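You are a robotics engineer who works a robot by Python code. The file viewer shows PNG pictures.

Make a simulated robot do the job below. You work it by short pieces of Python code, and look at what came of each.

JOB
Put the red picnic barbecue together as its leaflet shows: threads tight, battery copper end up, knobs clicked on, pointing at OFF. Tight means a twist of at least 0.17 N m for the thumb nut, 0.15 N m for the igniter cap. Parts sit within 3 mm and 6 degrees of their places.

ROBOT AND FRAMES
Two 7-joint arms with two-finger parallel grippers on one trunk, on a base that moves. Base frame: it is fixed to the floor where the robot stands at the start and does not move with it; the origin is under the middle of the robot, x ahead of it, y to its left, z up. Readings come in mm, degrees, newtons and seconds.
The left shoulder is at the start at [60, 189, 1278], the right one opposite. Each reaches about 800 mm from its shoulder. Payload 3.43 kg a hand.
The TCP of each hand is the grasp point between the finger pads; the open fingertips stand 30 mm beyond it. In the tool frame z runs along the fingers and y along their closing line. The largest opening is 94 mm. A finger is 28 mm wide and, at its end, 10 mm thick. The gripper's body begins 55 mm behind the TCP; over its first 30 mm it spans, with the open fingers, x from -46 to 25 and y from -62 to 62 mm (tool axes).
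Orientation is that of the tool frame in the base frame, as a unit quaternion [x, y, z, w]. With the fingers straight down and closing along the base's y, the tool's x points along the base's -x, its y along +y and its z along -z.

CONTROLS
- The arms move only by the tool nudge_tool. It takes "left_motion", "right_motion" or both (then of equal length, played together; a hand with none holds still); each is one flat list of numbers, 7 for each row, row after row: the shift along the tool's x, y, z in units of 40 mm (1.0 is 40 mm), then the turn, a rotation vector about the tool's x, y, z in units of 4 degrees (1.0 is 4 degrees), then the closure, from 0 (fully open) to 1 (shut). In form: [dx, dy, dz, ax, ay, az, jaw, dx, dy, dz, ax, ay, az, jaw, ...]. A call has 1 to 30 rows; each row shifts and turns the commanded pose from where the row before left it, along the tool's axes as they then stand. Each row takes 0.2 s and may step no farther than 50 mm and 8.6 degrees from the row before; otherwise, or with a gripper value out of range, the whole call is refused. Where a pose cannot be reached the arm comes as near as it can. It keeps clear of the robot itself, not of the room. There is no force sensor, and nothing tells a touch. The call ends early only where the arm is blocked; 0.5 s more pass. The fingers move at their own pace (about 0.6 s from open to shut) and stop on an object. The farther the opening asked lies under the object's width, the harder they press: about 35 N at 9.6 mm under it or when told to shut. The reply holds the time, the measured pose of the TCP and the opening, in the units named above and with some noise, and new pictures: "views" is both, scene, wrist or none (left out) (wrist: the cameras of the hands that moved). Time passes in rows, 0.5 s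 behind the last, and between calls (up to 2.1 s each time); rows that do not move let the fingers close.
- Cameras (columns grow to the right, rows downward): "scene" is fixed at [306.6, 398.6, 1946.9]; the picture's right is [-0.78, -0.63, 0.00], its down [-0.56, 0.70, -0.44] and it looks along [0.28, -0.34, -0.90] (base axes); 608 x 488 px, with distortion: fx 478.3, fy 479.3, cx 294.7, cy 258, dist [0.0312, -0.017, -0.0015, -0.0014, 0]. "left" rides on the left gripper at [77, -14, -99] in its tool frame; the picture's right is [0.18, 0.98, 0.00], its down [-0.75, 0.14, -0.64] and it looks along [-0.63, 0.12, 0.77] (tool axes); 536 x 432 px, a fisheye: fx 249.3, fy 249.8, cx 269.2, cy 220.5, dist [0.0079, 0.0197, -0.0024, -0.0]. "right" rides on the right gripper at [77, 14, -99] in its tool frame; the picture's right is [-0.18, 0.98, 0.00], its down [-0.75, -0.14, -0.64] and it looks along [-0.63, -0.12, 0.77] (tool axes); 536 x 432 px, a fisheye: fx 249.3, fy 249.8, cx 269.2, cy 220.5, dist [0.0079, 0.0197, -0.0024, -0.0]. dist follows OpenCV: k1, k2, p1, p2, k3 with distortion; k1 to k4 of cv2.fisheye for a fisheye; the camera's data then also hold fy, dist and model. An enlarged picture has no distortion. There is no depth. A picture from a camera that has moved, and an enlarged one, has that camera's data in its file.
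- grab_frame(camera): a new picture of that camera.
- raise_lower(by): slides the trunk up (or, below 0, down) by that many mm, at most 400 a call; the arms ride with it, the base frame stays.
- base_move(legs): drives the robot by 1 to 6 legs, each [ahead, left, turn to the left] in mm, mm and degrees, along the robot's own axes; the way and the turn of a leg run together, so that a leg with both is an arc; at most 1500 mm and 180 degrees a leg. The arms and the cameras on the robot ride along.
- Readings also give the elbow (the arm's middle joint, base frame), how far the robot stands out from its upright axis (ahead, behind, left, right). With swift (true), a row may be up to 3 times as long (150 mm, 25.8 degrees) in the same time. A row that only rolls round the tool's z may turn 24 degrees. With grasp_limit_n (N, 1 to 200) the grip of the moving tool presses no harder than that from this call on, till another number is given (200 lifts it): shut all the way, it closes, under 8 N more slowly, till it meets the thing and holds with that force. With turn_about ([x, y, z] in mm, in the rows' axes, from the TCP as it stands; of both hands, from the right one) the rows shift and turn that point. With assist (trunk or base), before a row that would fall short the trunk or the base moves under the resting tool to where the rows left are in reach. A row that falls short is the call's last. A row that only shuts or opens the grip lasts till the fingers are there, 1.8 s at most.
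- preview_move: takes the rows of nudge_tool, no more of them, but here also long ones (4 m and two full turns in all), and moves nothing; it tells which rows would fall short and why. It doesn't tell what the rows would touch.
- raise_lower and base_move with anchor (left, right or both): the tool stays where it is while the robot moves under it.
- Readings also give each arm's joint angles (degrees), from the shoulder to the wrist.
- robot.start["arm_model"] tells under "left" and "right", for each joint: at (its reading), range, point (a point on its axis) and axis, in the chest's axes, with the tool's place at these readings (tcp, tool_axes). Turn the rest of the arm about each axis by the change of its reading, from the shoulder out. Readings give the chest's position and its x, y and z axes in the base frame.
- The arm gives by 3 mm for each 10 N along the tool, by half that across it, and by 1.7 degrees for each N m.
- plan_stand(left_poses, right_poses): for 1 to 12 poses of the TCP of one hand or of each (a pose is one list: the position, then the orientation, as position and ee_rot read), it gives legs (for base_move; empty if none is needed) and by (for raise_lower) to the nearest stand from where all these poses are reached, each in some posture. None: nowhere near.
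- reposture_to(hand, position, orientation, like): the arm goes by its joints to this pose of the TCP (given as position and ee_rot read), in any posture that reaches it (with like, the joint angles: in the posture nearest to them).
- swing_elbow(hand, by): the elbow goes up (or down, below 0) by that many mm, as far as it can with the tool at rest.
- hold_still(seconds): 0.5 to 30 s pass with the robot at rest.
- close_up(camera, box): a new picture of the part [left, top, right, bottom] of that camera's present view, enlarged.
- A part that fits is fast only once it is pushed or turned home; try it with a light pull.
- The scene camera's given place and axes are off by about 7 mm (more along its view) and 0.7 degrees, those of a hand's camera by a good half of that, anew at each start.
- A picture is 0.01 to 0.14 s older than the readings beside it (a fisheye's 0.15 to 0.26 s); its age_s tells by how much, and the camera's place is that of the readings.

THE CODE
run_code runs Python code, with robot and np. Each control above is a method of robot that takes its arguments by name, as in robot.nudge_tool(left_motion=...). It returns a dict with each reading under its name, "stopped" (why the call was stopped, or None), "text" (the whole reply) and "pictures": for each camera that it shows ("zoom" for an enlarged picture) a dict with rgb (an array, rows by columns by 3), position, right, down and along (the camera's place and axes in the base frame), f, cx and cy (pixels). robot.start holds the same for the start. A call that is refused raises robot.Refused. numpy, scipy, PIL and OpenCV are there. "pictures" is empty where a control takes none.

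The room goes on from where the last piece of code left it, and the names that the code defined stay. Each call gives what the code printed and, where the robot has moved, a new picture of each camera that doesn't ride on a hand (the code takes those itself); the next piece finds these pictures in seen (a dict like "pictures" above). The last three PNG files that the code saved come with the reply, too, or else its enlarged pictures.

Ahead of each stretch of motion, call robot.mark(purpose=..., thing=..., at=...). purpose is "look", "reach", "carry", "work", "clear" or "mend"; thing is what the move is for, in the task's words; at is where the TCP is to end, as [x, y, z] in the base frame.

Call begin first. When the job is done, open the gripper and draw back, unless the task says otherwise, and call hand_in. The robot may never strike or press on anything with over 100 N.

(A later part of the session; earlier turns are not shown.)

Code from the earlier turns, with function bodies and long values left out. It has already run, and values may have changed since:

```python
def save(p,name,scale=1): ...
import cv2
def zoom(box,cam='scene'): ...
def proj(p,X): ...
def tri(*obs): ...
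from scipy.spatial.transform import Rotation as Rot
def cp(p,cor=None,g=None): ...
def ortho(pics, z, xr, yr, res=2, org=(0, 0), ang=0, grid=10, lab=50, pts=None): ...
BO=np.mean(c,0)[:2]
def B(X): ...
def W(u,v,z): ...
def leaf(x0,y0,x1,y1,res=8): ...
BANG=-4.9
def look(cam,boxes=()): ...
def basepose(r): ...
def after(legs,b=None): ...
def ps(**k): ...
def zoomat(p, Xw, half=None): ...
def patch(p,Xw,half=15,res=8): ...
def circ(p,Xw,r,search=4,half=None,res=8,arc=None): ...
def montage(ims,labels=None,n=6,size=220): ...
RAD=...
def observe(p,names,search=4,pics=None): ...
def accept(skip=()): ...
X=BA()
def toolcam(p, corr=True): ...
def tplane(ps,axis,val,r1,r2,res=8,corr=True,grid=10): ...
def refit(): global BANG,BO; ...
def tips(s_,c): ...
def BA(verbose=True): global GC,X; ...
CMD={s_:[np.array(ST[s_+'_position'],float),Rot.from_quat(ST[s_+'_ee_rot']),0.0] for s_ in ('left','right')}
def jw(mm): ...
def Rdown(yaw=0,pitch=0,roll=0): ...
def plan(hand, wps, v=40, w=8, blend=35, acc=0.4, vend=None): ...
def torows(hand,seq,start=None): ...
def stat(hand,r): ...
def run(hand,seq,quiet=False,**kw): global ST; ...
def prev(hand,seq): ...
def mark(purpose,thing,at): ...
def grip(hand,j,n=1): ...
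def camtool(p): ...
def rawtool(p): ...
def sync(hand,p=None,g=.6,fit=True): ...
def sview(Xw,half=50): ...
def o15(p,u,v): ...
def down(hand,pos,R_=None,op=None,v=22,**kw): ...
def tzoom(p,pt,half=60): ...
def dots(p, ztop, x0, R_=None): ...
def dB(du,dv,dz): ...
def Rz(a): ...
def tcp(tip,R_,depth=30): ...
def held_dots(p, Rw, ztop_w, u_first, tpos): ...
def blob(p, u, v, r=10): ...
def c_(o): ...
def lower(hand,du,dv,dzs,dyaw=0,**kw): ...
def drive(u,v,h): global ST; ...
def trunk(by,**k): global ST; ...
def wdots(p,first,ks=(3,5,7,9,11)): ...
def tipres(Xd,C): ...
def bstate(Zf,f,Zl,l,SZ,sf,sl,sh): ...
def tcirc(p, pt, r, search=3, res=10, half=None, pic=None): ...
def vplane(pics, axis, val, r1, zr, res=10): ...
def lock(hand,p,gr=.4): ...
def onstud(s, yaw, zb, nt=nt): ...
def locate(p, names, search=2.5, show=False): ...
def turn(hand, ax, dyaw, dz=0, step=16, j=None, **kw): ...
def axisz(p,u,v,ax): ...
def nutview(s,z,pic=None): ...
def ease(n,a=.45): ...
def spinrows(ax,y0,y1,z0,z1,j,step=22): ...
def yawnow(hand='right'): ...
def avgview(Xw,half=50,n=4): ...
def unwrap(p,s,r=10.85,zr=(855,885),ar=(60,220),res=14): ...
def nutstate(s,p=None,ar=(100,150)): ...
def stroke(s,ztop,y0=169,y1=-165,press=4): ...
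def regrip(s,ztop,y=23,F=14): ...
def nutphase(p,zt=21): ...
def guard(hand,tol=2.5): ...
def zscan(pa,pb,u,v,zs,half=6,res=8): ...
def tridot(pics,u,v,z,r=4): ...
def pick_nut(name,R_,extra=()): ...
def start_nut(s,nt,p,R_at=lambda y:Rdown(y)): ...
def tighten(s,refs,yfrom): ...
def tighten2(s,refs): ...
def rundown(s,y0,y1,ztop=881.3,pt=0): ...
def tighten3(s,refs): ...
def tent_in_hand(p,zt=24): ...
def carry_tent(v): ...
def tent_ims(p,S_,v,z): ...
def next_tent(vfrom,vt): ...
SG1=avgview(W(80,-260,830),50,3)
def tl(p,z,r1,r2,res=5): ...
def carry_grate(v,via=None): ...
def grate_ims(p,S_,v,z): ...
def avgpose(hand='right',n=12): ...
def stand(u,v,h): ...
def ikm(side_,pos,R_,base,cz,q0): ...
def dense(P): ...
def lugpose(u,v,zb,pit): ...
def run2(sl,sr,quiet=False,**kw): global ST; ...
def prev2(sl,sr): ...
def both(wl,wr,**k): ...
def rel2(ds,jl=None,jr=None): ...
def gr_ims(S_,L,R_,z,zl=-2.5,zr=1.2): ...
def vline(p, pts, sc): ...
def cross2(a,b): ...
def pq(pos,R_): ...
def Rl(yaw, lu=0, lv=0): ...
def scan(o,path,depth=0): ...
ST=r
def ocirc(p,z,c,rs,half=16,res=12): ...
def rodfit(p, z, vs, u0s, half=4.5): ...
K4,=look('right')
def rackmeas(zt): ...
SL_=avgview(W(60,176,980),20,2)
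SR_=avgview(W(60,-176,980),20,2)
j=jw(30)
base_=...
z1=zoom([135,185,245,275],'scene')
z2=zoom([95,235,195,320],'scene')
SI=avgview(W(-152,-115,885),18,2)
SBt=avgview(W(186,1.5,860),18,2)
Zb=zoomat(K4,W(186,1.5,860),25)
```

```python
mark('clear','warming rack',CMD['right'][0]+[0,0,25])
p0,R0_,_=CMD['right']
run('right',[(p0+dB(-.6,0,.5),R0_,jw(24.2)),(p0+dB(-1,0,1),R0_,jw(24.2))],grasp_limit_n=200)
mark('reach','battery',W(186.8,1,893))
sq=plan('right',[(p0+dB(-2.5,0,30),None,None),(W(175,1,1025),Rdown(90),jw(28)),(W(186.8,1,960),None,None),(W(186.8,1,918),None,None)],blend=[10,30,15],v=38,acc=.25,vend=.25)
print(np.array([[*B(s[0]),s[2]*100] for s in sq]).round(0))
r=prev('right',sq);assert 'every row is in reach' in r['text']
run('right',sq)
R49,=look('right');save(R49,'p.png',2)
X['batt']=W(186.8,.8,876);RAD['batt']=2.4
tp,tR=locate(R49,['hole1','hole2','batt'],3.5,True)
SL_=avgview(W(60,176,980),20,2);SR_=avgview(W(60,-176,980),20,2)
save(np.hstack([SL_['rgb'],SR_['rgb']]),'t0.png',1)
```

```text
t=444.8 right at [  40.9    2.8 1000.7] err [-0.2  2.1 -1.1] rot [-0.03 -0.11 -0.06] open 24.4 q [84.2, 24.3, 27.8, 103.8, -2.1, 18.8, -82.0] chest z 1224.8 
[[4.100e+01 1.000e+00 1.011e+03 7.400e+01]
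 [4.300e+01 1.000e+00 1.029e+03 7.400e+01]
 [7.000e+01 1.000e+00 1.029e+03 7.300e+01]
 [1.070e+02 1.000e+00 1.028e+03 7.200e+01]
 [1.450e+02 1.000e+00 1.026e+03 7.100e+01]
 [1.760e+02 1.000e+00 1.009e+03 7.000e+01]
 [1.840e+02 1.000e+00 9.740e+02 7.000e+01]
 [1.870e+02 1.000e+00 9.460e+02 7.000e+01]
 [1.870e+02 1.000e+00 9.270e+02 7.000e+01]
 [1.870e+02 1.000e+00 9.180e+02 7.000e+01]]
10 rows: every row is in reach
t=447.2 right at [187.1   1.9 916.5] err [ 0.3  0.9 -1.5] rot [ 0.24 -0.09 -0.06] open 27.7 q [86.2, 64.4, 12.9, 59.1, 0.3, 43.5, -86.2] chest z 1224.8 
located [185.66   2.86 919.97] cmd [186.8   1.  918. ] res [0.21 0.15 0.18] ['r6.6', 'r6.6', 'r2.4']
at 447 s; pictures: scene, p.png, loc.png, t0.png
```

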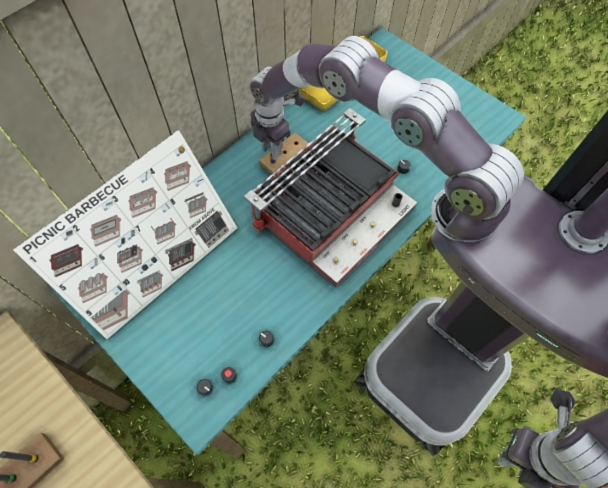

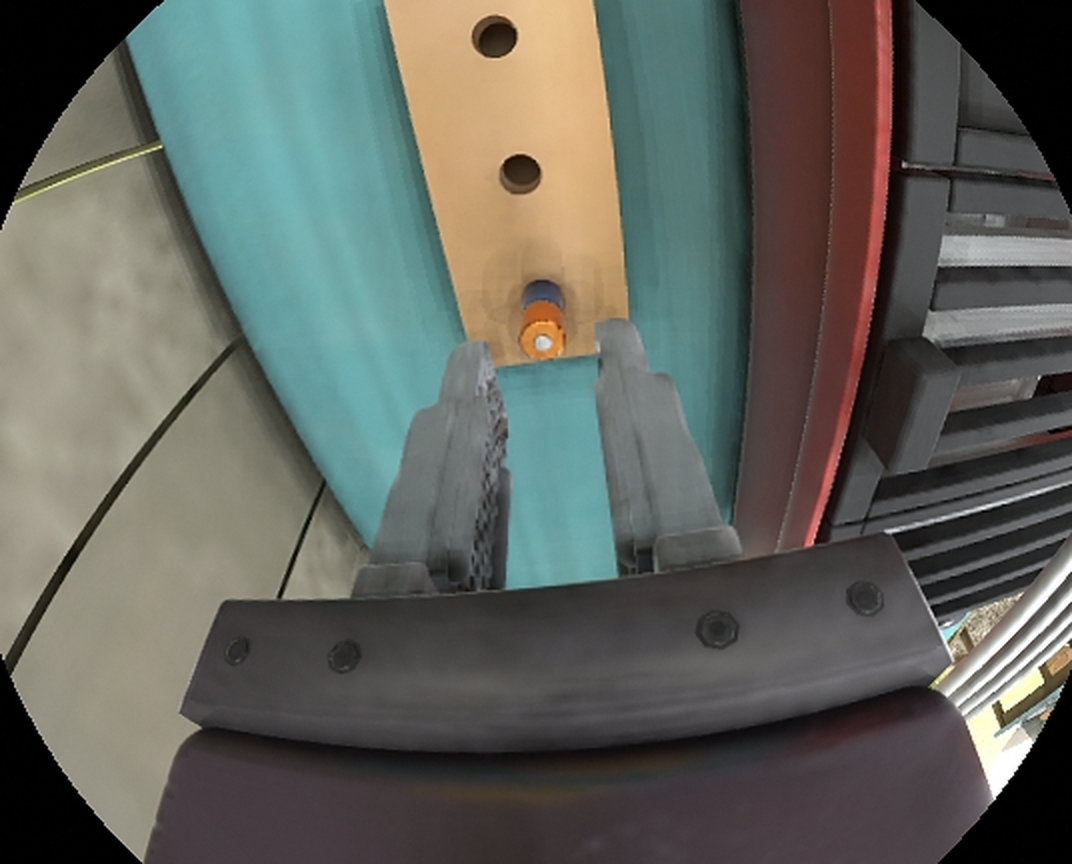

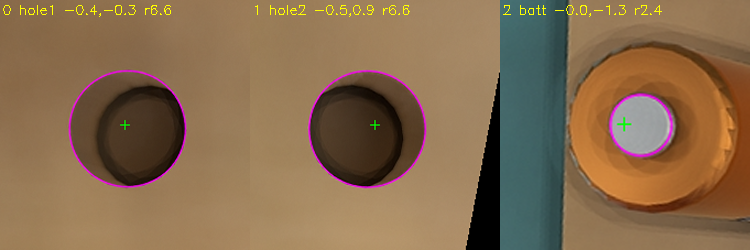

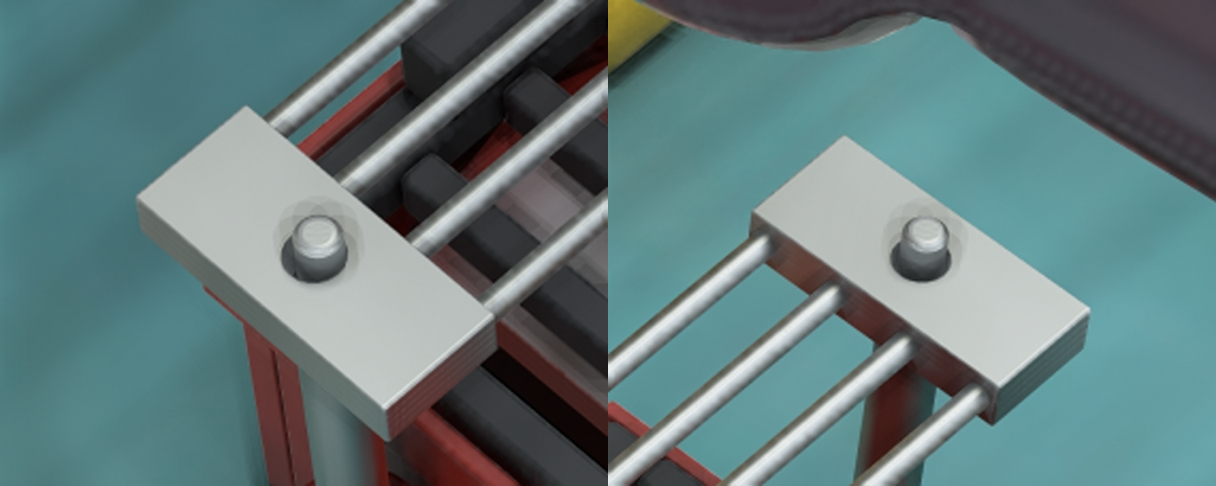

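```python
lock('right',R49,.3);CMD['right'][0][2]-=.7
down('right',W(186.8,.8,893),Rdown(90),24,v=16,quiet=True);guard('right',3)
run('right',grip('right',1),grasp_limit_n=14)
assert 12<ST['right_opening']<15.5
mark('carry','battery',W(-152,-115,934))
sq=plan('right',[(W(186.8,.8,960),None,None),(W(135,-15,1062),None,None),(W(0,-62,1070),None,None),(W(-152,-114.9,1020),None,None),(W(-152,-114.9,974),None,None)],blend=[25,25,30,20],v=40,acc=.3,vend=.25)
print(np.array([B(s[0]) for s in sq]).round(0))
r=prev('right',sq+[(W(-152,-114.9,930),Rdown(90),1)]);assert 'every row is in reach' in r['text']
run('right',sq);assert 12<ST['right_opening']<15.5
P5,=look('right');P5z=tzoom(P5,[0,0,66],36);save(P5z,'p.png',1.6);print(B(camtool(P5)[0]))
SS=avgview(W(-152,-115,910),22,2);save(SS,'t1.png',1.4)
```

```text
lock [-0.98  1.95  1.97] [ 0.06 -0.06  0.01]
t=449.6 right at [1.882e+02 8.000e-01 8.893e+02] err [ 1.4  0.  -3.7] rot [-0.01 -0.16 -0.06] open 13.4 q [86.4, 68.5, 12.7, 56.2, 0.0, 42.5, -86.1] chest z 1224.8 
[[ 1.870e+02  1.000e+00  9.050e+02]
 [ 1.870e+02  1.000e+00  9.290e+02]
 [ 1.830e+02 -0.000e+00  9.640e+02]
 [ 1.660e+02 -5.000e+00  1.000e+03]
 [ 1.490e+02 -1.100e+01  1.035e+03]
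 [ 1.220e+02 -2.000e+01  1.062e+03]
 [ 8.500e+01 -3.300e+01  1.065e+03]
 [ 4.700e+01 -4.600e+01  1.067e+03]
 [ 9.000e+00 -5.900e+01  1.068e+03]
 [-2.700e+01 -7.200e+01  1.061e+03]
 [-6.300e+01 -8.400e+01  1.049e+03]
 [-9.900e+01 -9.700e+01  1.037e+03]
 [-1.350e+02 -1.090e+02  1.026e+03]
 [-1.520e+02 -1.150e+02  1.004e+03]
 [-1.520e+02 -1.150e+02  9.840e+02]
 [-1.520e+02 -1.150e+02  9.740e+02]]
17 rows: every row is in reach
t=453.3 right at [-151.5 -115.2  971. ] err [ 0.5 -0.3 -3. ] rot [ 0.    0.   -0.06] open 12.9 q [114.2, 7.8, 45.0, 128.7, 0.7, -1.5, -114.8] chest z 1221.4 
[-151.71943225 -114.68665136  972.90365935]
at 453 s; pictures: scene, p.png, t1.png
```

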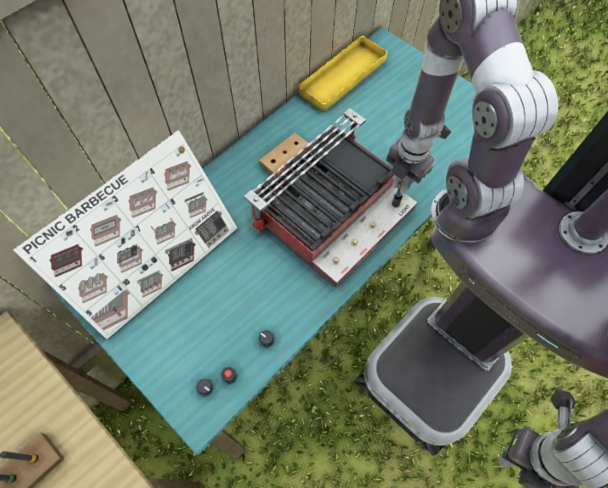

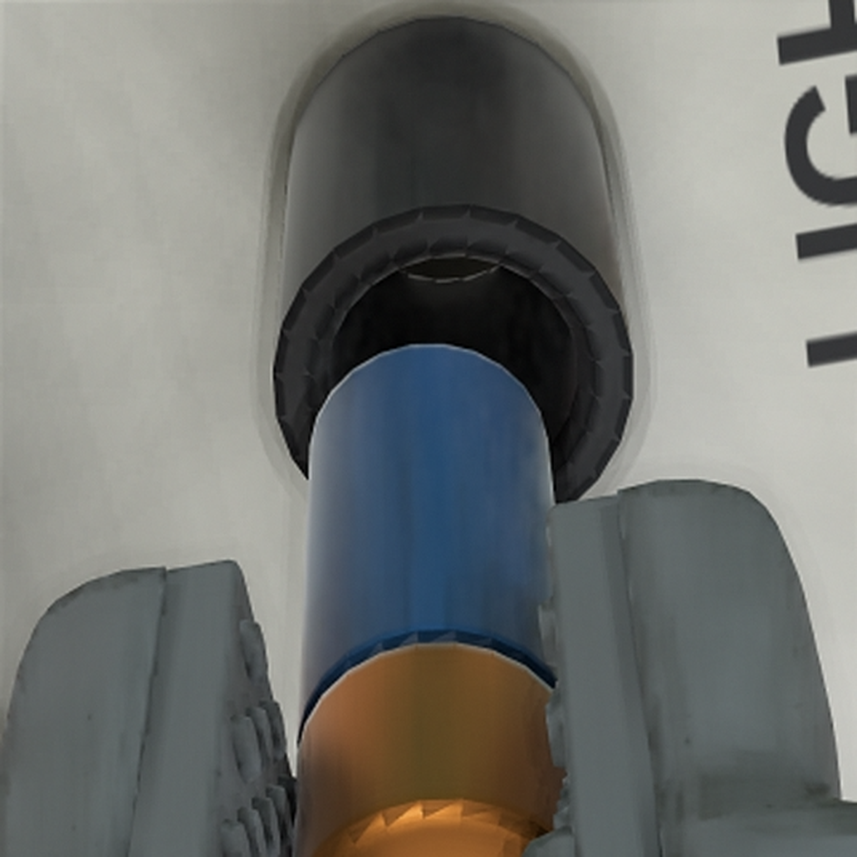

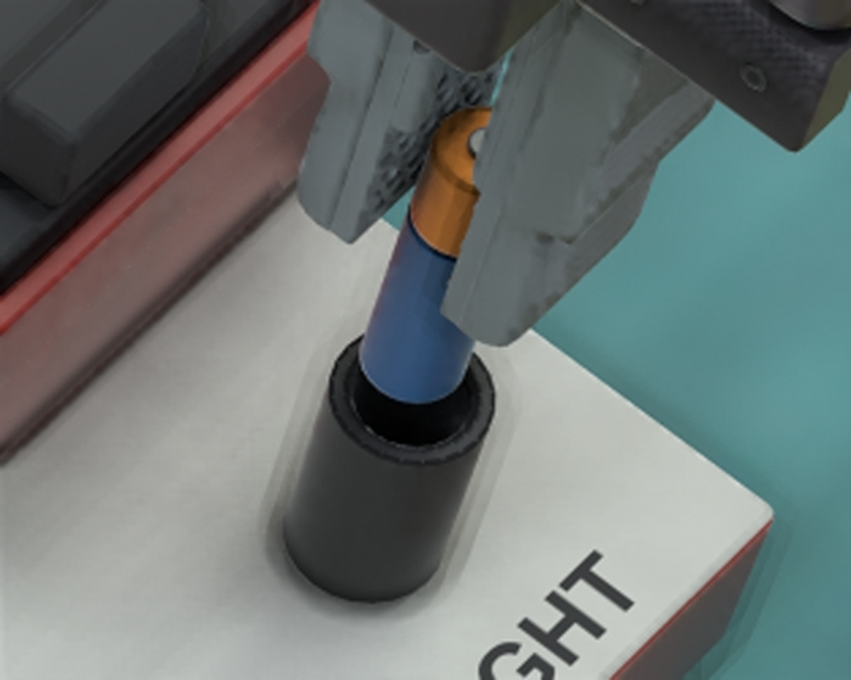

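```python
c0=np.array([-151.9,-114.8])
Xn,r_,v_=circ(P5z,W(*c0,899.5),11,2.5);print(B(Xn).round(2),r_);cs=B(Xn)[:2]
Xs,r2,v_=circ(SS,W(*c0,899.5),11,2.5);print(B(Xs).round(2),r2);c1=B(Xs)[:2]
save(np.vstack([np.hstack([ocirc(P5z,899.5,cs,[7.6,11],14,11)]+[ocirc(P5z,z,cs,[7],14,11) for z in (911,908)]+[ocirc(P5z,866,cs,[7.6],14,11)]),np.hstack([ocirc(SS,899.5,c1,[7.6,11],14,11)]+[ocirc(SS,z,c1,[7],14,11) for z in (911,908)]+[ocirc(SS,865,c1,[11],14,11)])]),'t0.png')
```

```text
[-153.09 -115.48  899.5 ] 10.95448896097375
[-152.15 -114.9   899.5 ] 11.010003516004964
at 453 s; pictures: t0.png
```

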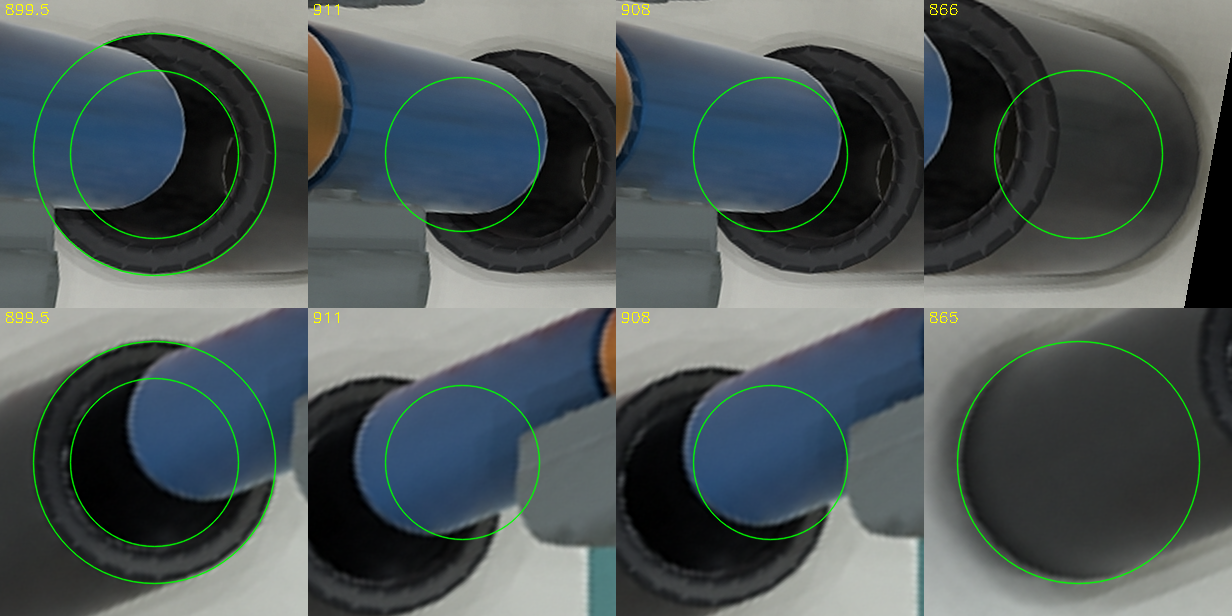

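```python
mark('work','battery',CMD['right'][0]+dB(-1.55,-.7,-42))
p0,R0_,j=CMD['right']
run('right',[(p0+dB(-1.55*f,-.7*f,-z),R0_,j) for f,z in ((.8,1),(1,3.5),(1,7),(1,11),(1,17))],quiet=True);guard('right',3)
P6,=look('right');P6z=tzoom(P6,[0,0,50],45)
lower('right',0,0,[8,17,22.5,25.5])
P7,=look('right');print(B(camtool(P7)[0]));P7z=tzoom(P7,[0,0,40],45)
SS=avgview(W(-152,-115,900),22,2)
save(np.hstack([P6z['rgb'],P7z['rgb']]),'p.png',1);save(SS,'t1.png',1.2)
```

```text
t=456.4 right at [-152.7 -115.7  930.2] err [ 0.9 -0.1 -1.3] rot [ 0.    0.   -0.06] open 12.9 q [114.8, 17.0, 50.2, 122.2, 0.0, -9.4, -114.7] chest z 1225.7 
[-153.64973833 -115.51981349  930.62175503]
at 456 s; pictures: scene, p.png, t1.png
```

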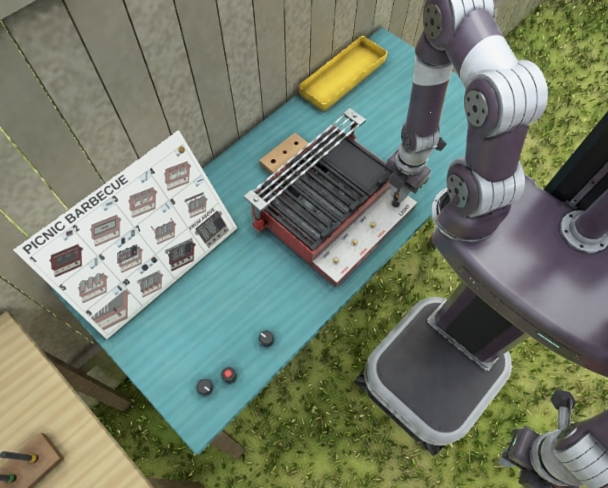

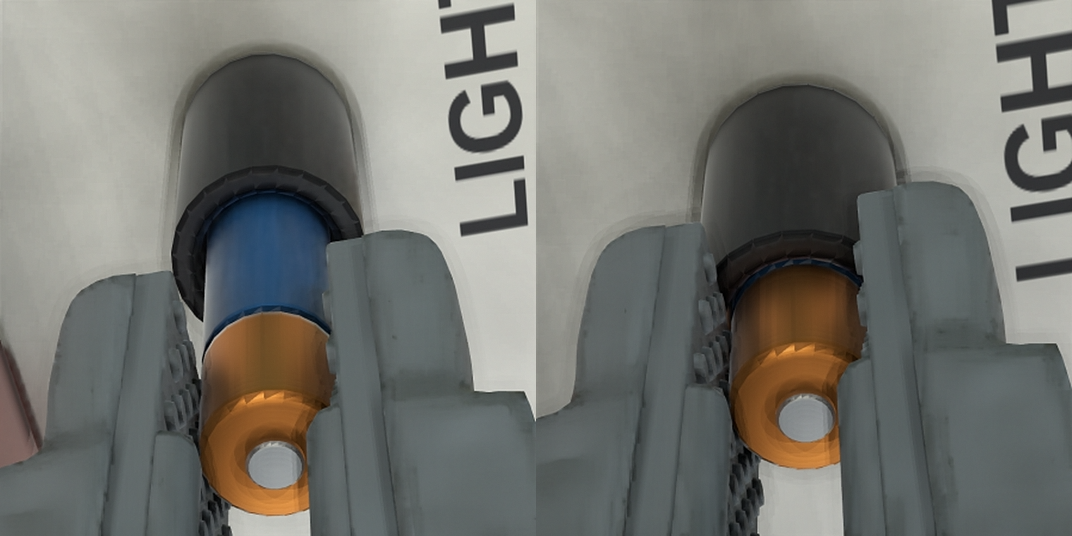

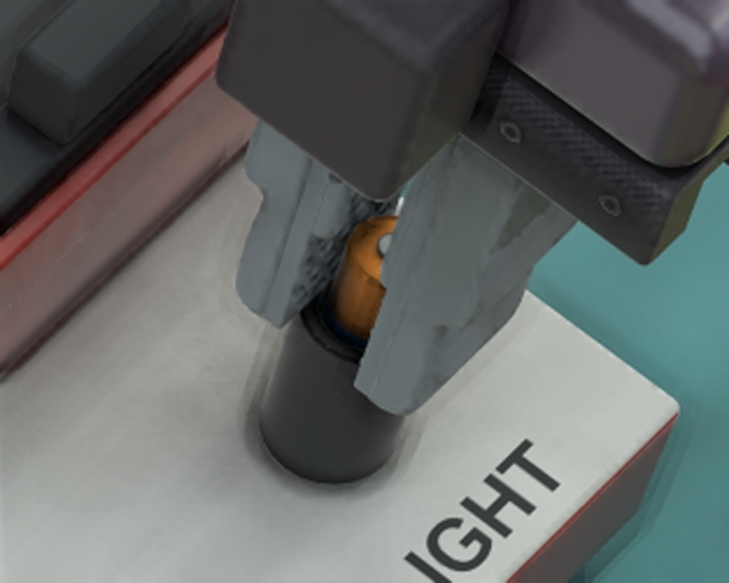

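```python
SPn=avgview(W(-152,50,870),42,3);save(ortho([SPn],864.5,(-195,-105),(-60,165),5.5,BO,BANG),'t0.png')
SK=[avgview(W(*c,835),16,3) for c in ((-159,367.6),(-160,487),(-140,543))]
save(np.hstack([s['rgb'] for s in SK]),'t1.png',.8)
SSt=[avgview(X[k],10,3) for k in ('stem1','stem2','stem3')]
save(np.hstack([s['rgb'][100:400,150:450] for s in SSt]),'p.png',1.4)
```

```text
at 456 s; pictures: t0.png, t1.png, p.png
```

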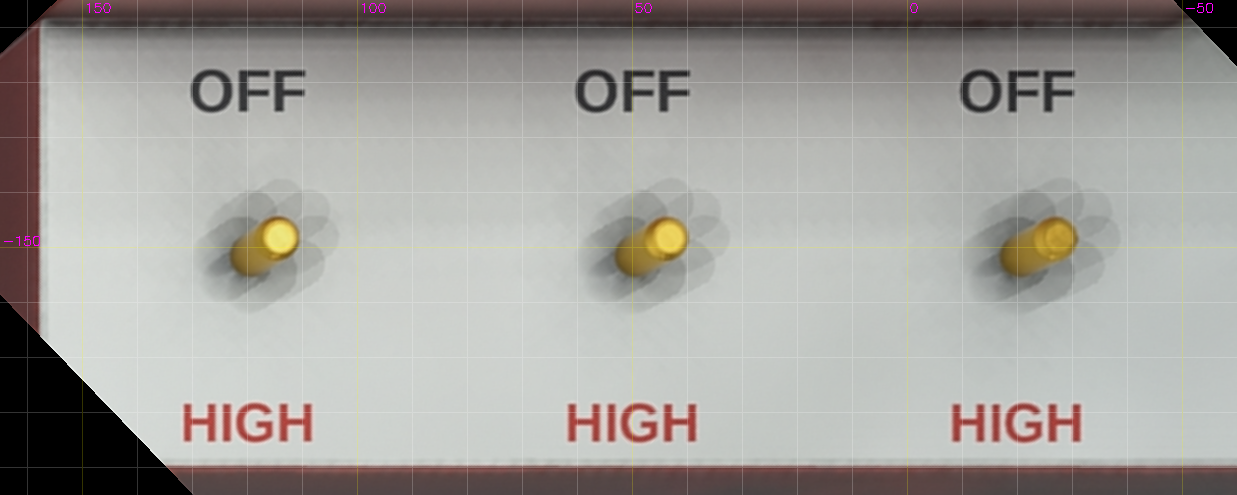

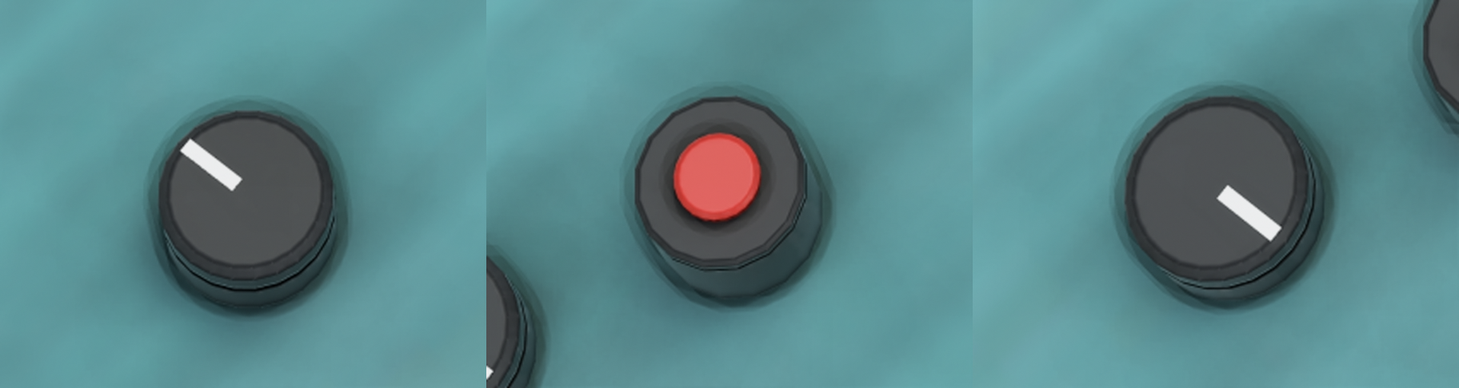

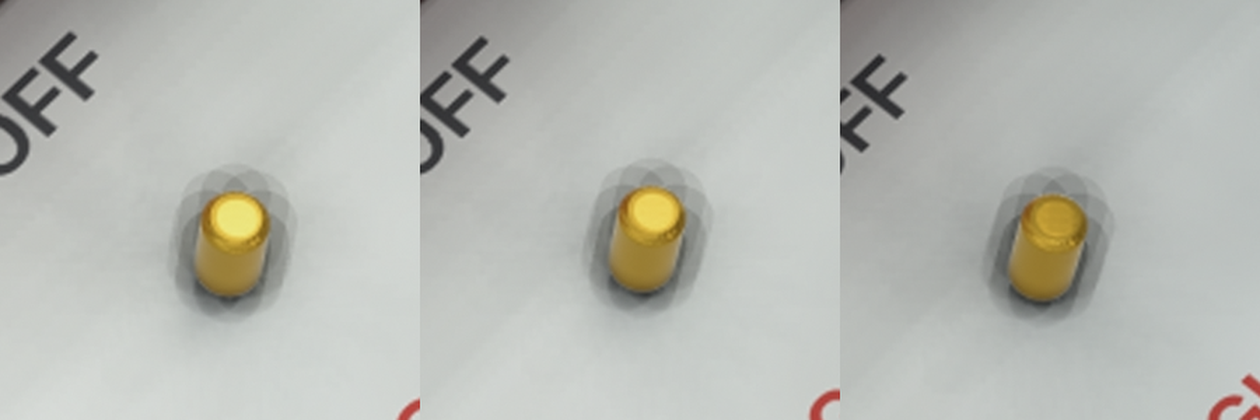

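```python
mark('clear','battery',CMD['right'][0]+[0,0,28])
run('right',grip('right',jw(26)),grasp_limit_n=200,quiet=True)
RK=Rdown(78,-7);pk=tcp(W(-83,-248.4,825.3),RK)
mark('reach','knob',pk)
p0=CMD['right'][0]
sq=plan('right',[(p0+[0,0,32],None,jw(30)),(pk+dB(0,8,75),RK,jw(46)),(pk+[0,0,32],None,None)],blend=[12,20],v=34,vend=.25)
print(np.array([[*B(s[0]),s[2]*100] for s in sq]).round(0))
r=prev('right',sq+[(pk,RK,1)]);assert 'every row is in reach' in r['text']
run('right',sq)
R50,=look('right');save(R50,'p.png',2);print(B(camtool(R50)[0]))
Zk=zoomat(R50,W(-83,-248.4,835),45);Xn,r_,v_=circ(Zk,W(-83,-248.4,839.9),14.5,3.5);print(B(Xn).round(2),r_)
SS=avgview(W(-152,-115,900),20,2)
save(np.hstack([ocirc(Zk,839.9,B(Xn)[:2],[14.5,16.5],22,10),ocirc(Zk,821,B(Xn)[:2],[16.5],22,10)]),'t0.png')
save(np.hstack([vplane([SS],0,-152,(-135,-95),(860,930),8),vplane([SS],1,-114.9,(-172,-132),(860,930),8)]),'t1.png')
```

```text
[[-154. -116.  944.   71.]
 [-148. -125.  961.   67.]
 [-132. -151.  954.   63.]
 [-117. -178.  946.   59.]
 [-102. -204.  939.   56.]
 [ -87. -230.  930.   52.]
 [ -82. -241.  910.   51.]
 [ -82. -243.  895.   51.]
 [ -82. -245.  887.   51.]]
10 rows: right hand would fall short: row 6 (row 6: joint 7 at its end (1 is at the shoulder); short by 7.0 mm and 1.0 degrees; another posture of the arm reaches the last pose; with assist the robot looks for a place from which the rows are in reach)
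Traceback (most recent call last):
  File "code174", line 8, in <module>
    r=prev('right',sq+[(pk,RK,1)]);assert 'every row is in reach' in r['text']
                                          ^^^^^^^^^^^^^^^^^^^^^^^^^^^^^^^^^^^^
AssertionError
at 457 s; pictures: scene
```

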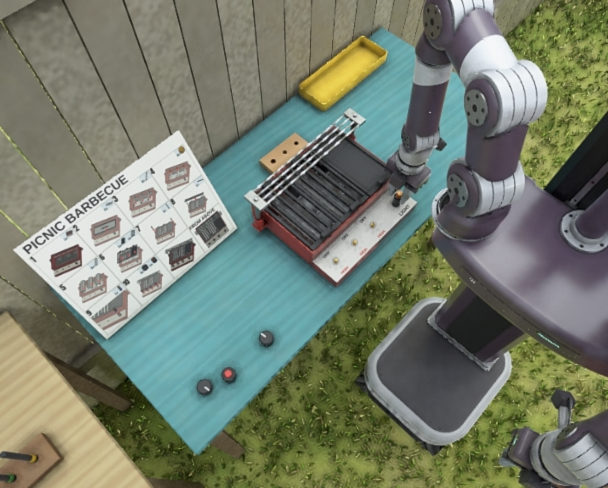

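```python
p0=CMD['right'][0]
run('right',plan('right',[(p0+[0,0,50],None,jw(46))],v=26),quiet=True)
mark('reach','knob',W(-83,-248.4,854))
b=basepose(ST);t=W(-570,75,0);D=Rz(-b[2]).apply([t[0]-b[0],t[1]-b[1],0]);legs=[[float(D[0]),float(D[1]),0.],[0.,0.,float(BANG+68-b[2])]];print(legs,after(legs))
r=robot.base_move(legs=legs);ST=r;print(r['stopped'],after([]))
for h in CMD: CMD[h]=[np.array(r[h+'_position'],float),Rot.from_quat(r[h+'_ee_rot']),CMD[h][2]];stat(h,r)
print('shoulder',B(np.array(ST['chest position'])+np.array(ST['chest axes']).T@[58.8,-188.7,0]).round(1))
p,=look('right');a,b_=camtool(p);CMD['right']=[(a+CMD['right'][0])/2,Rot.from_quat([ST['right_ee_rot'],b_.as_quat()]).mean(),CMD['right'][2]]
save(p,'p.png',2)
SS=avgview(W(-152,-115,900),20,2)
save(np.hstack([vplane([SS],0,-152,(-135,-95),(860,930),8),vplane([SS],1,-114.9,(-172,-132),(860,930),8)]),'t1.png')
```

```text
[[170.93861190596968, 49.41879522948609, 0.0], [0.0, 0.0, -22.16107152685113]] (array([-570.,   75.]), np.float64(68.0))
None (array([-568.,   75.]), np.float64(68.1))
t=461.0 left at [-574.5  460.9 1072.7] err [0. 0. 0.] rot [0. 0. 0.] open 24.4 q [-7.7, 1.8, 36.3, 110.9, -0.2, 30.8, 19.4] chest z 1229.1 
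t=461.0 right at [-239.1  -83.9  978.1] err [0. 0. 0.] rot [0. 0. 0.] open 45.7 q [114.9, 9.8, 42.5, 130.4, -0.6, -2.7, -114.1] chest z 1229.1 
shoulder [-371.4   58.6 1229. ]
at 461 s; pictures: scene, p.png, t1.png
```

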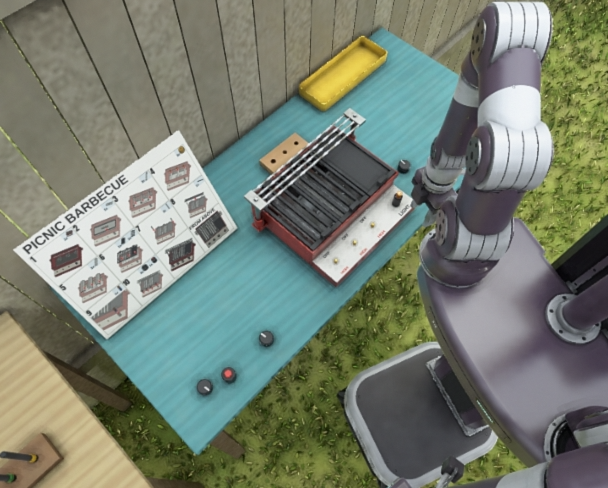

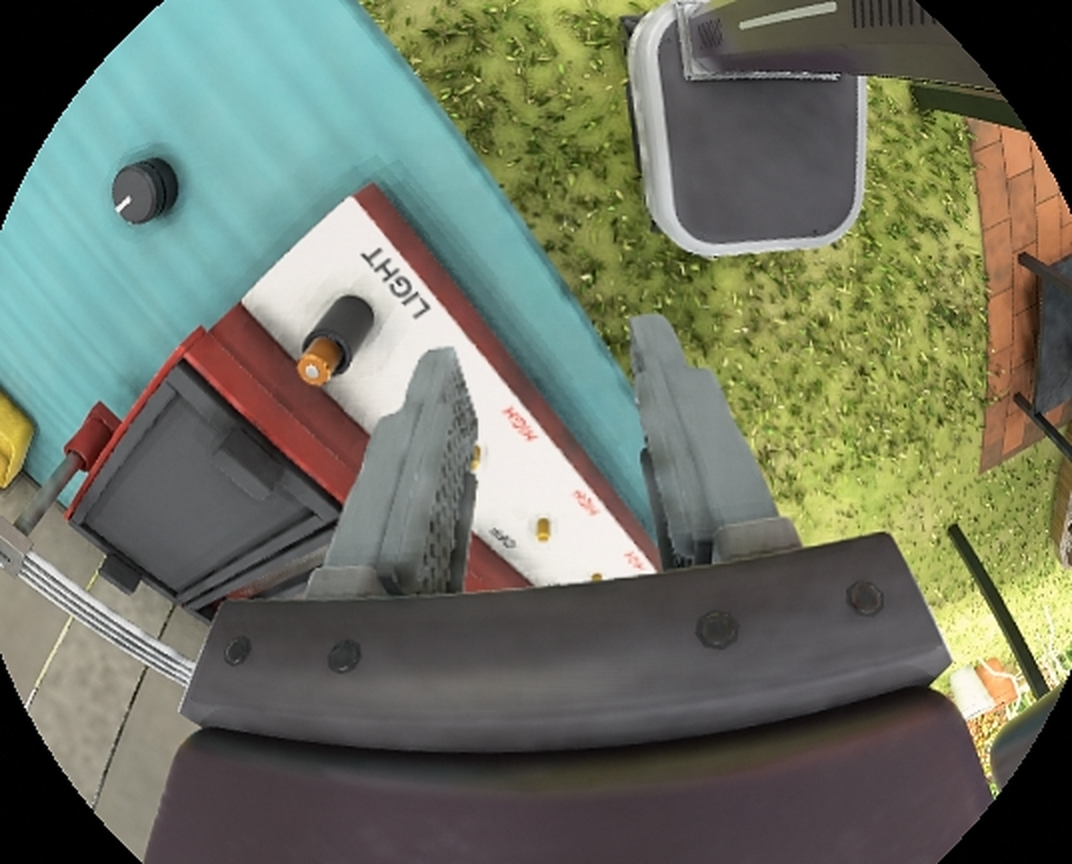

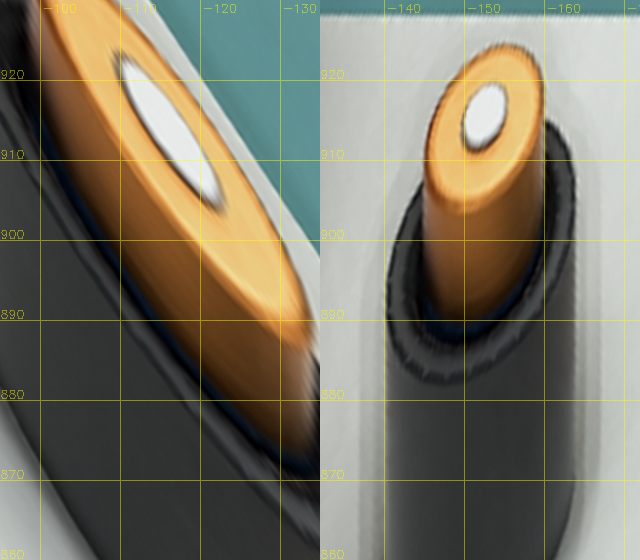

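```python
RK=Rdown(78);pk=W(-83,-248.4,854.5)
sq=plan('right',[(W(-150,-215,965),Rdown(74),None),(pk+[0,0,62],RK,None),(pk+[0,0,30],None,None)],blend=[30,15],v=38,vend=.25)
r=prev('right',sq+[(pk,RK,1)]);assert 'every row is in reach' in r['text']
run('right',sq)
def knobmeas(p,c,ztop=839.9,show=True):
    Zk=zoomat(p,W(c[0],c[1],ztop-4),42);Xn,r_,v_=circ(Zk,W(c[0],c[1],ztop),14.6,3.5);cc=B(Xn)[:2]
    im=ortho([Zk],ztop,(cc[0]-18,cc[0]+18),(cc[1]-18,cc[1]+18),16,BO,BANG,grid=0);g=im.min(2).astype(float)
    yy,xx=np.mgrid[:g.shape[0],:g.shape[1]];m=(g>.5*(np.percentile(g[np.hypot(yy-288,xx-288)<220],99)+np.median(g[np.hypot(yy-288,xx-288)<220])))&(np.hypot(yy-288,xx-288)<236)
    n,lab_,st,ce=cv2.connectedComponentsWithStats(m.astype(np.uint8));k=1+np.argmax(st[1:,4]);P=np.stack([(287.5-yy[lab_==k])/16,(287.5-xx[lab_==k])/16],1)
    mu=P.mean(0);w_,V=np.linalg.eigh(np.cov(P.T));d=V[:,1]*np.sign(V[:,1]@mu)
    ang=np.degrees(np.arctan2(d[1],d[0]));ang2=np.degrees(np.arctan2(mu[1],mu[0]))
    print('knob',cc.round(2),'r',round(r_,2),'pointer',round(ang,1),round(ang2,1),'len',round(np.ptp(P@d),1),'off',round(np.linalg.norm(mu),2))
    if show: save(np.hstack([ocirc(Zk,ztop,cc,[r_,16.5],22,10),ocirc(Zk,ztop-19,cc,[16.5],22,10)]),'t0.png')
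    return cc,ang,ang2
R50,=look('right');save(R50,'p.png',2);print(B(camtool(R50)[0]))
cc,ang,ang2=knobmeas(R50,(-83,-248.4))
```

```text
11 rows: every row is in reach
t=464.2 right at [ -81.8 -249.2  883.5] err [ 1.2 -0.8 -1. ] rot [0.25 0.04 0.05] open 45.7 q [114.9, 53.1, 24.3, 80.6, 0.3, 22.1, -124.9] chest z 1231.0 
[ -82.52837179 -247.26266946  885.24930176]
knob [ -85.8  -251.28] r 14.76 pointer -13.9 29.2 len 10.4 off 10.74
at 464 s; pictures: scene, p.png, t0.png
```

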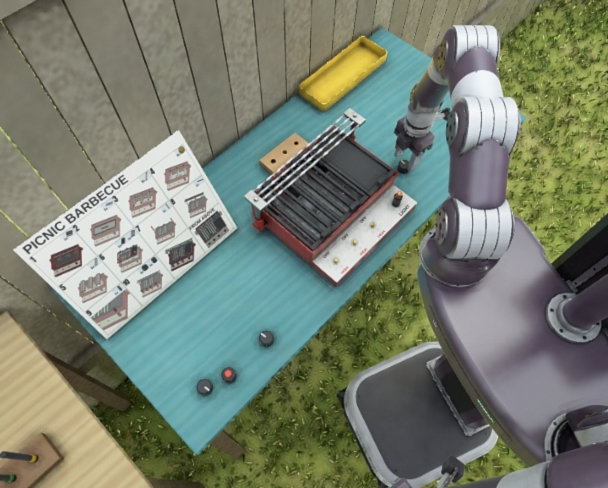

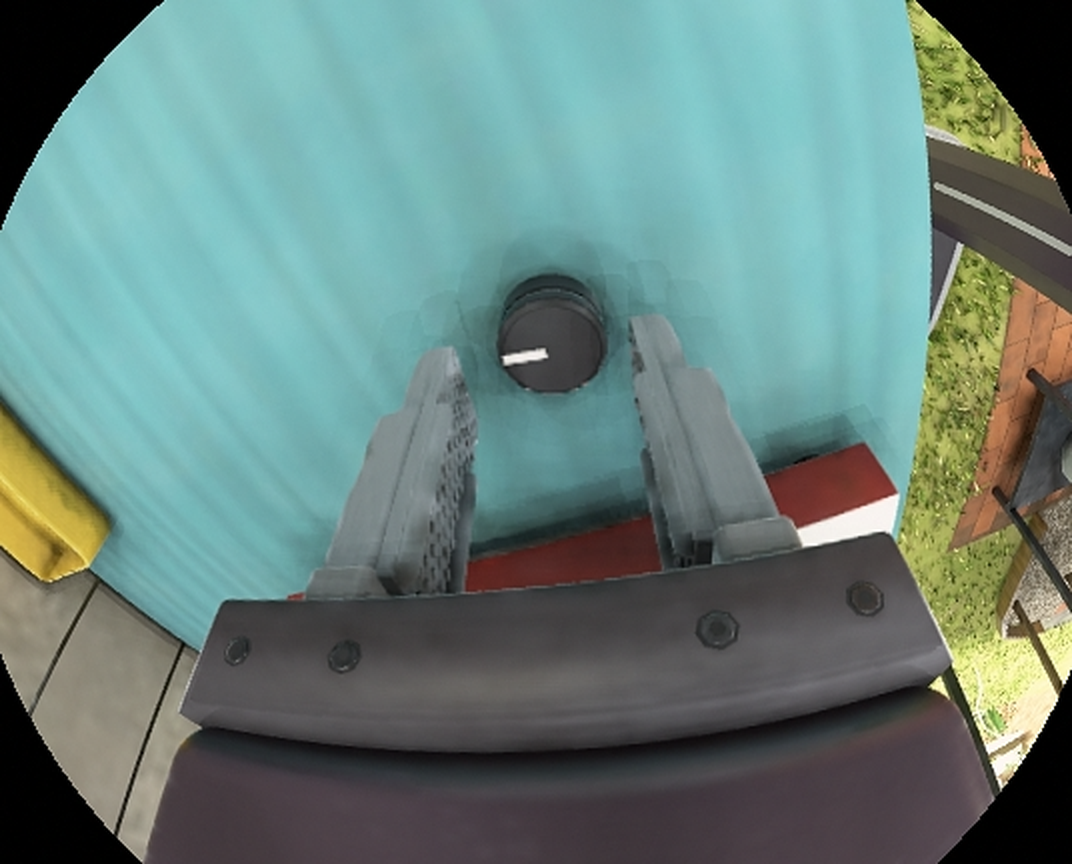

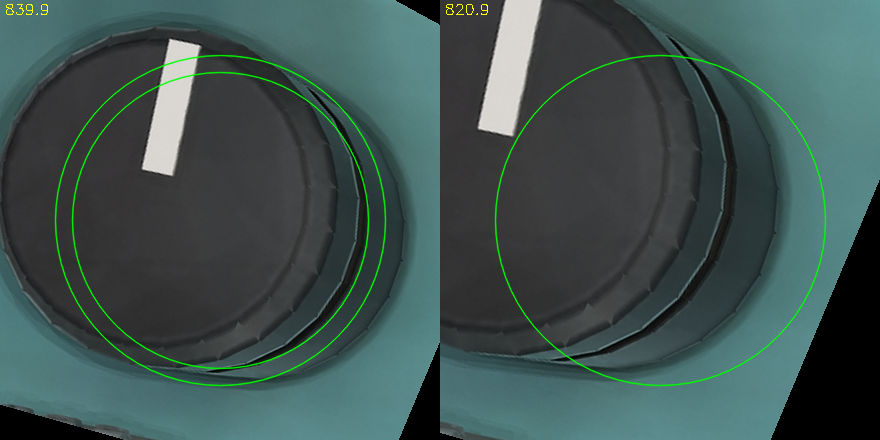

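```python
def ptr(Zk,c,z,rad=24):
    res=14;n0=int(rad*res);im=ortho([Zk],z,(c[0]-rad,c[0]+rad),(c[1]-rad,c[1]+rad),res,BO,BANG,grid=0);g=im.min(2).astype(float)
    yy,xx=np.mgrid[:g.shape[0],:g.shape[1]];rr=np.hypot(yy-n0,xx-n0)/res
    hi=np.percentile(g[rr<17],99);lo=np.median(g[rr<12]);m=g>.5*(hi+lo)
    n,lab_,st,ce=cv2.connectedComponentsWithStats(m.astype(np.uint8));best=None
    for k in range(1,n):
        A=st[k,4]/res**2
        if not 22<A<65: continue
        P=np.stack([(n0-.5-yy[lab_==k])/res,(n0-.5-xx[lab_==k])/res],1);mu=P.mean(0);w_,V=np.linalg.eigh(np.cov(P.T));L=np.sqrt(12*w_)
        sc=abs(L[1]-13.3)+abs(L[0]-3.1)
        if best is None or sc<best[0]: best=(sc,mu,V[:,1]*np.sign(V[:,1]@mu),L)
    sc,mu,d,L=best;return np.array(c[:2])+mu,np.degrees(np.arctan2(d[1],d[0])),L
def ptri(views,c,z=841):
    obs=[]
    for Z in views:
        m,a,L=ptr(Z,c,z);q=proj(cp(Z),W(m[0],m[1],z))[0];obs.append((cp(Z),q[0],q[1]));print('  ',m.round(2),round(a,1),L.round(2))
    Xp,e=tri(*obs);print('pointer centre',B(Xp).round(2),e);return B(Xp)
Zk=zoomat(R50,W(-83,-247,836),42)
Xp=ptri([Zk,SG1],(-83,-247))
for s,c in zip((SK[0],SK[2]),((-159,367.6),(-140,543))): print(ptr(s,c,Xp[2]))
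m,a,L=ptr(Zk,(-83,-247),Xp[2]);cc=m-8.4*np.array([np.cos(np.radians(a)),np.sin(np.radians(a))]);print(cc,a)
save(np.hstack([ocirc(Zk,round(Xp[2],1),cc,[15.2,17],22,10),ocirc(Zk,820.7,cc,[17],22,10),ocirc(SG1,820.7,cc,[17],22,10)]),'t0.png')
```

```text
[ -74.84 -246.93] -12.0 [ 3.13 13.24]
   [ -73.38 -250.28] -12.0 [ 3.41 13.27]
pointer centre [ -74.9  -248.22  843.7 ] [0.6, 0.6]
(array([-150.98024023,  368.84993582]), np.float64(6.154914893118997), array([ 3.05363962, 13.0012318 ]))
(array([-148.05223031,  541.59634957]), np.float64(-172.07224556082855), array([ 3.0390303, 13.037214 ]))
[ -83.7573482  -246.61248786] -11.967842501926864
at 464 s; pictures: t0.png
```

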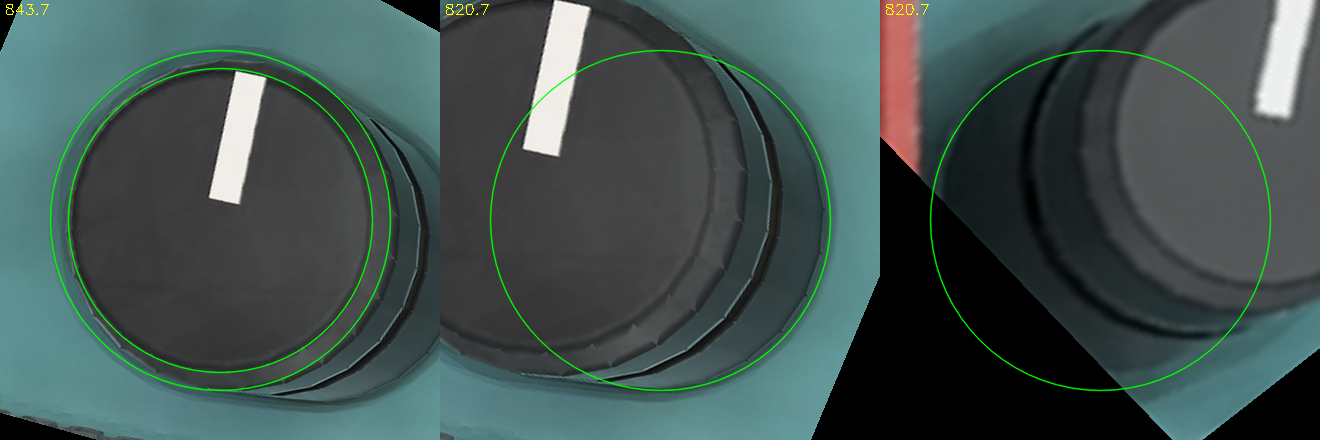

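```python
lock('right',R50,.3)
down('right',W(-83.7,-246.4,855),Rdown(78),v=18,quiet=True);guard('right',3)
run('right',grip('right',1),grasp_limit_n=18)
assert 31<ST['right_opening']<36
mark('carry','knob',W(-152,-20,900))
sq=plan('right',[(W(-83.7,-246.4,905),None,None),(W(-140,-185,968),Rdown(84),None),(W(-152,-75,968),Rdown(90),None),(W(-152,-20.1,950),None,None),(W(-152,-20.1,920),None,None)],blend=[20,25,20,12],v=36,acc=.3,vend=.25)
print(np.array([B(s[0]) for s in sq]).round(0))
r=prev('right',sq+[(W(-152,-20,890),Rdown(90),1)]);assert 'every row is in reach' in r['text']
```

```text
lock [0.57 1.09 0.75] [ 0.06 -0.   -0.07]
t=466.4 right at [ -83.3 -247.9  854.8] err [ 0.4 -1.5 -0.2] rot [-0.09 -0.07  0.21] open 32.8 q [114.9, 57.4, 25.0, 77.8, 0.3, 19.7, -125.2] chest z 1231.0 
[[ -84. -246.  865.]
 [ -84. -246.  885.]
 [ -91. -239.  912.]
 [-109. -219.  933.]
 [-127. -200.  953.]
 [-140. -173.  967.]
 [-145. -140.  968.]
 [-148. -107.  968.]
 [-152.  -74.  966.]
 [-152.  -42.  957.]
 [-152.  -21.  945.]
 [-152.  -20.  928.]
 [-152.  -20.  920.]]
14 rows: every row is in reach
at 466 s; pictures: scene
```

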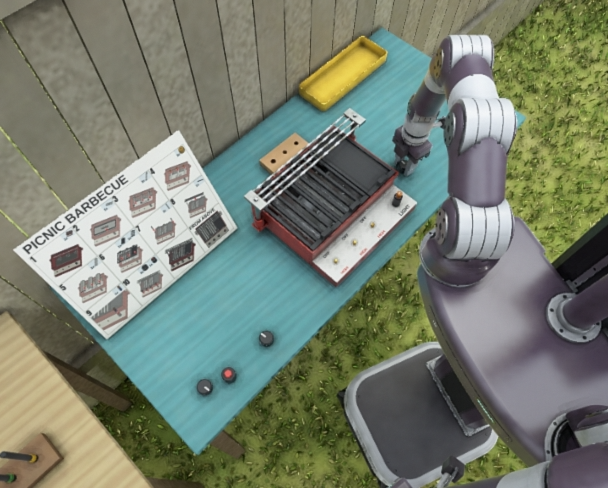

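```python
run('right',sq);assert 31<ST['right_opening']<36
RAD['stem1']=RAD['stem2']=RAD['stem3']=2.6
def knobhover(st):
    p,=look('right');tp=B(camtool(p)[0]);v0=B(X[st])[1];S_=avgview(W(-152,v0,890),22,2)
    Zk=tzoom(p,[0,0,16],45);zt=tp[2]-11.8
    m,a,L=ptr(Zk,(-152,v0),zt);cc=m-8.5*np.array([np.cos(np.radians(a)),np.sin(np.radians(a))])
    print('raw tcp',tp.round(2),'knob',cc.round(2),'rel',(cc-tp[:2]).round(2),'ang',round(a,1),L.round(2))
    save(np.hstack([Zk['rgb'],cv2.resize(S_['rgb'],(668,536))]),'t1.png');save(p,'p.png',2)
    return p,S_,Zk,cc,tp
p,S_,Zk,cc,tp=knobhover('stem3')
```

```text
t=469.5 right at [-151.   -22.8  919.5] err [ 1.  -2.7 -0.5] rot [-0.16  0.01 -0.06] open 32.8 q [88.1, 24.5, 43.8, 117.3, 2.0, -5.6, -111.9] chest z 1228.2 
raw tcp [-151.28  -21.24  920.86] knob [-151.86  -22.51] rel [-0.58 -1.27] ang -0.9 [ 2.92 12.28]
at 469 s; pictures: scene, t1.png, p.png
```

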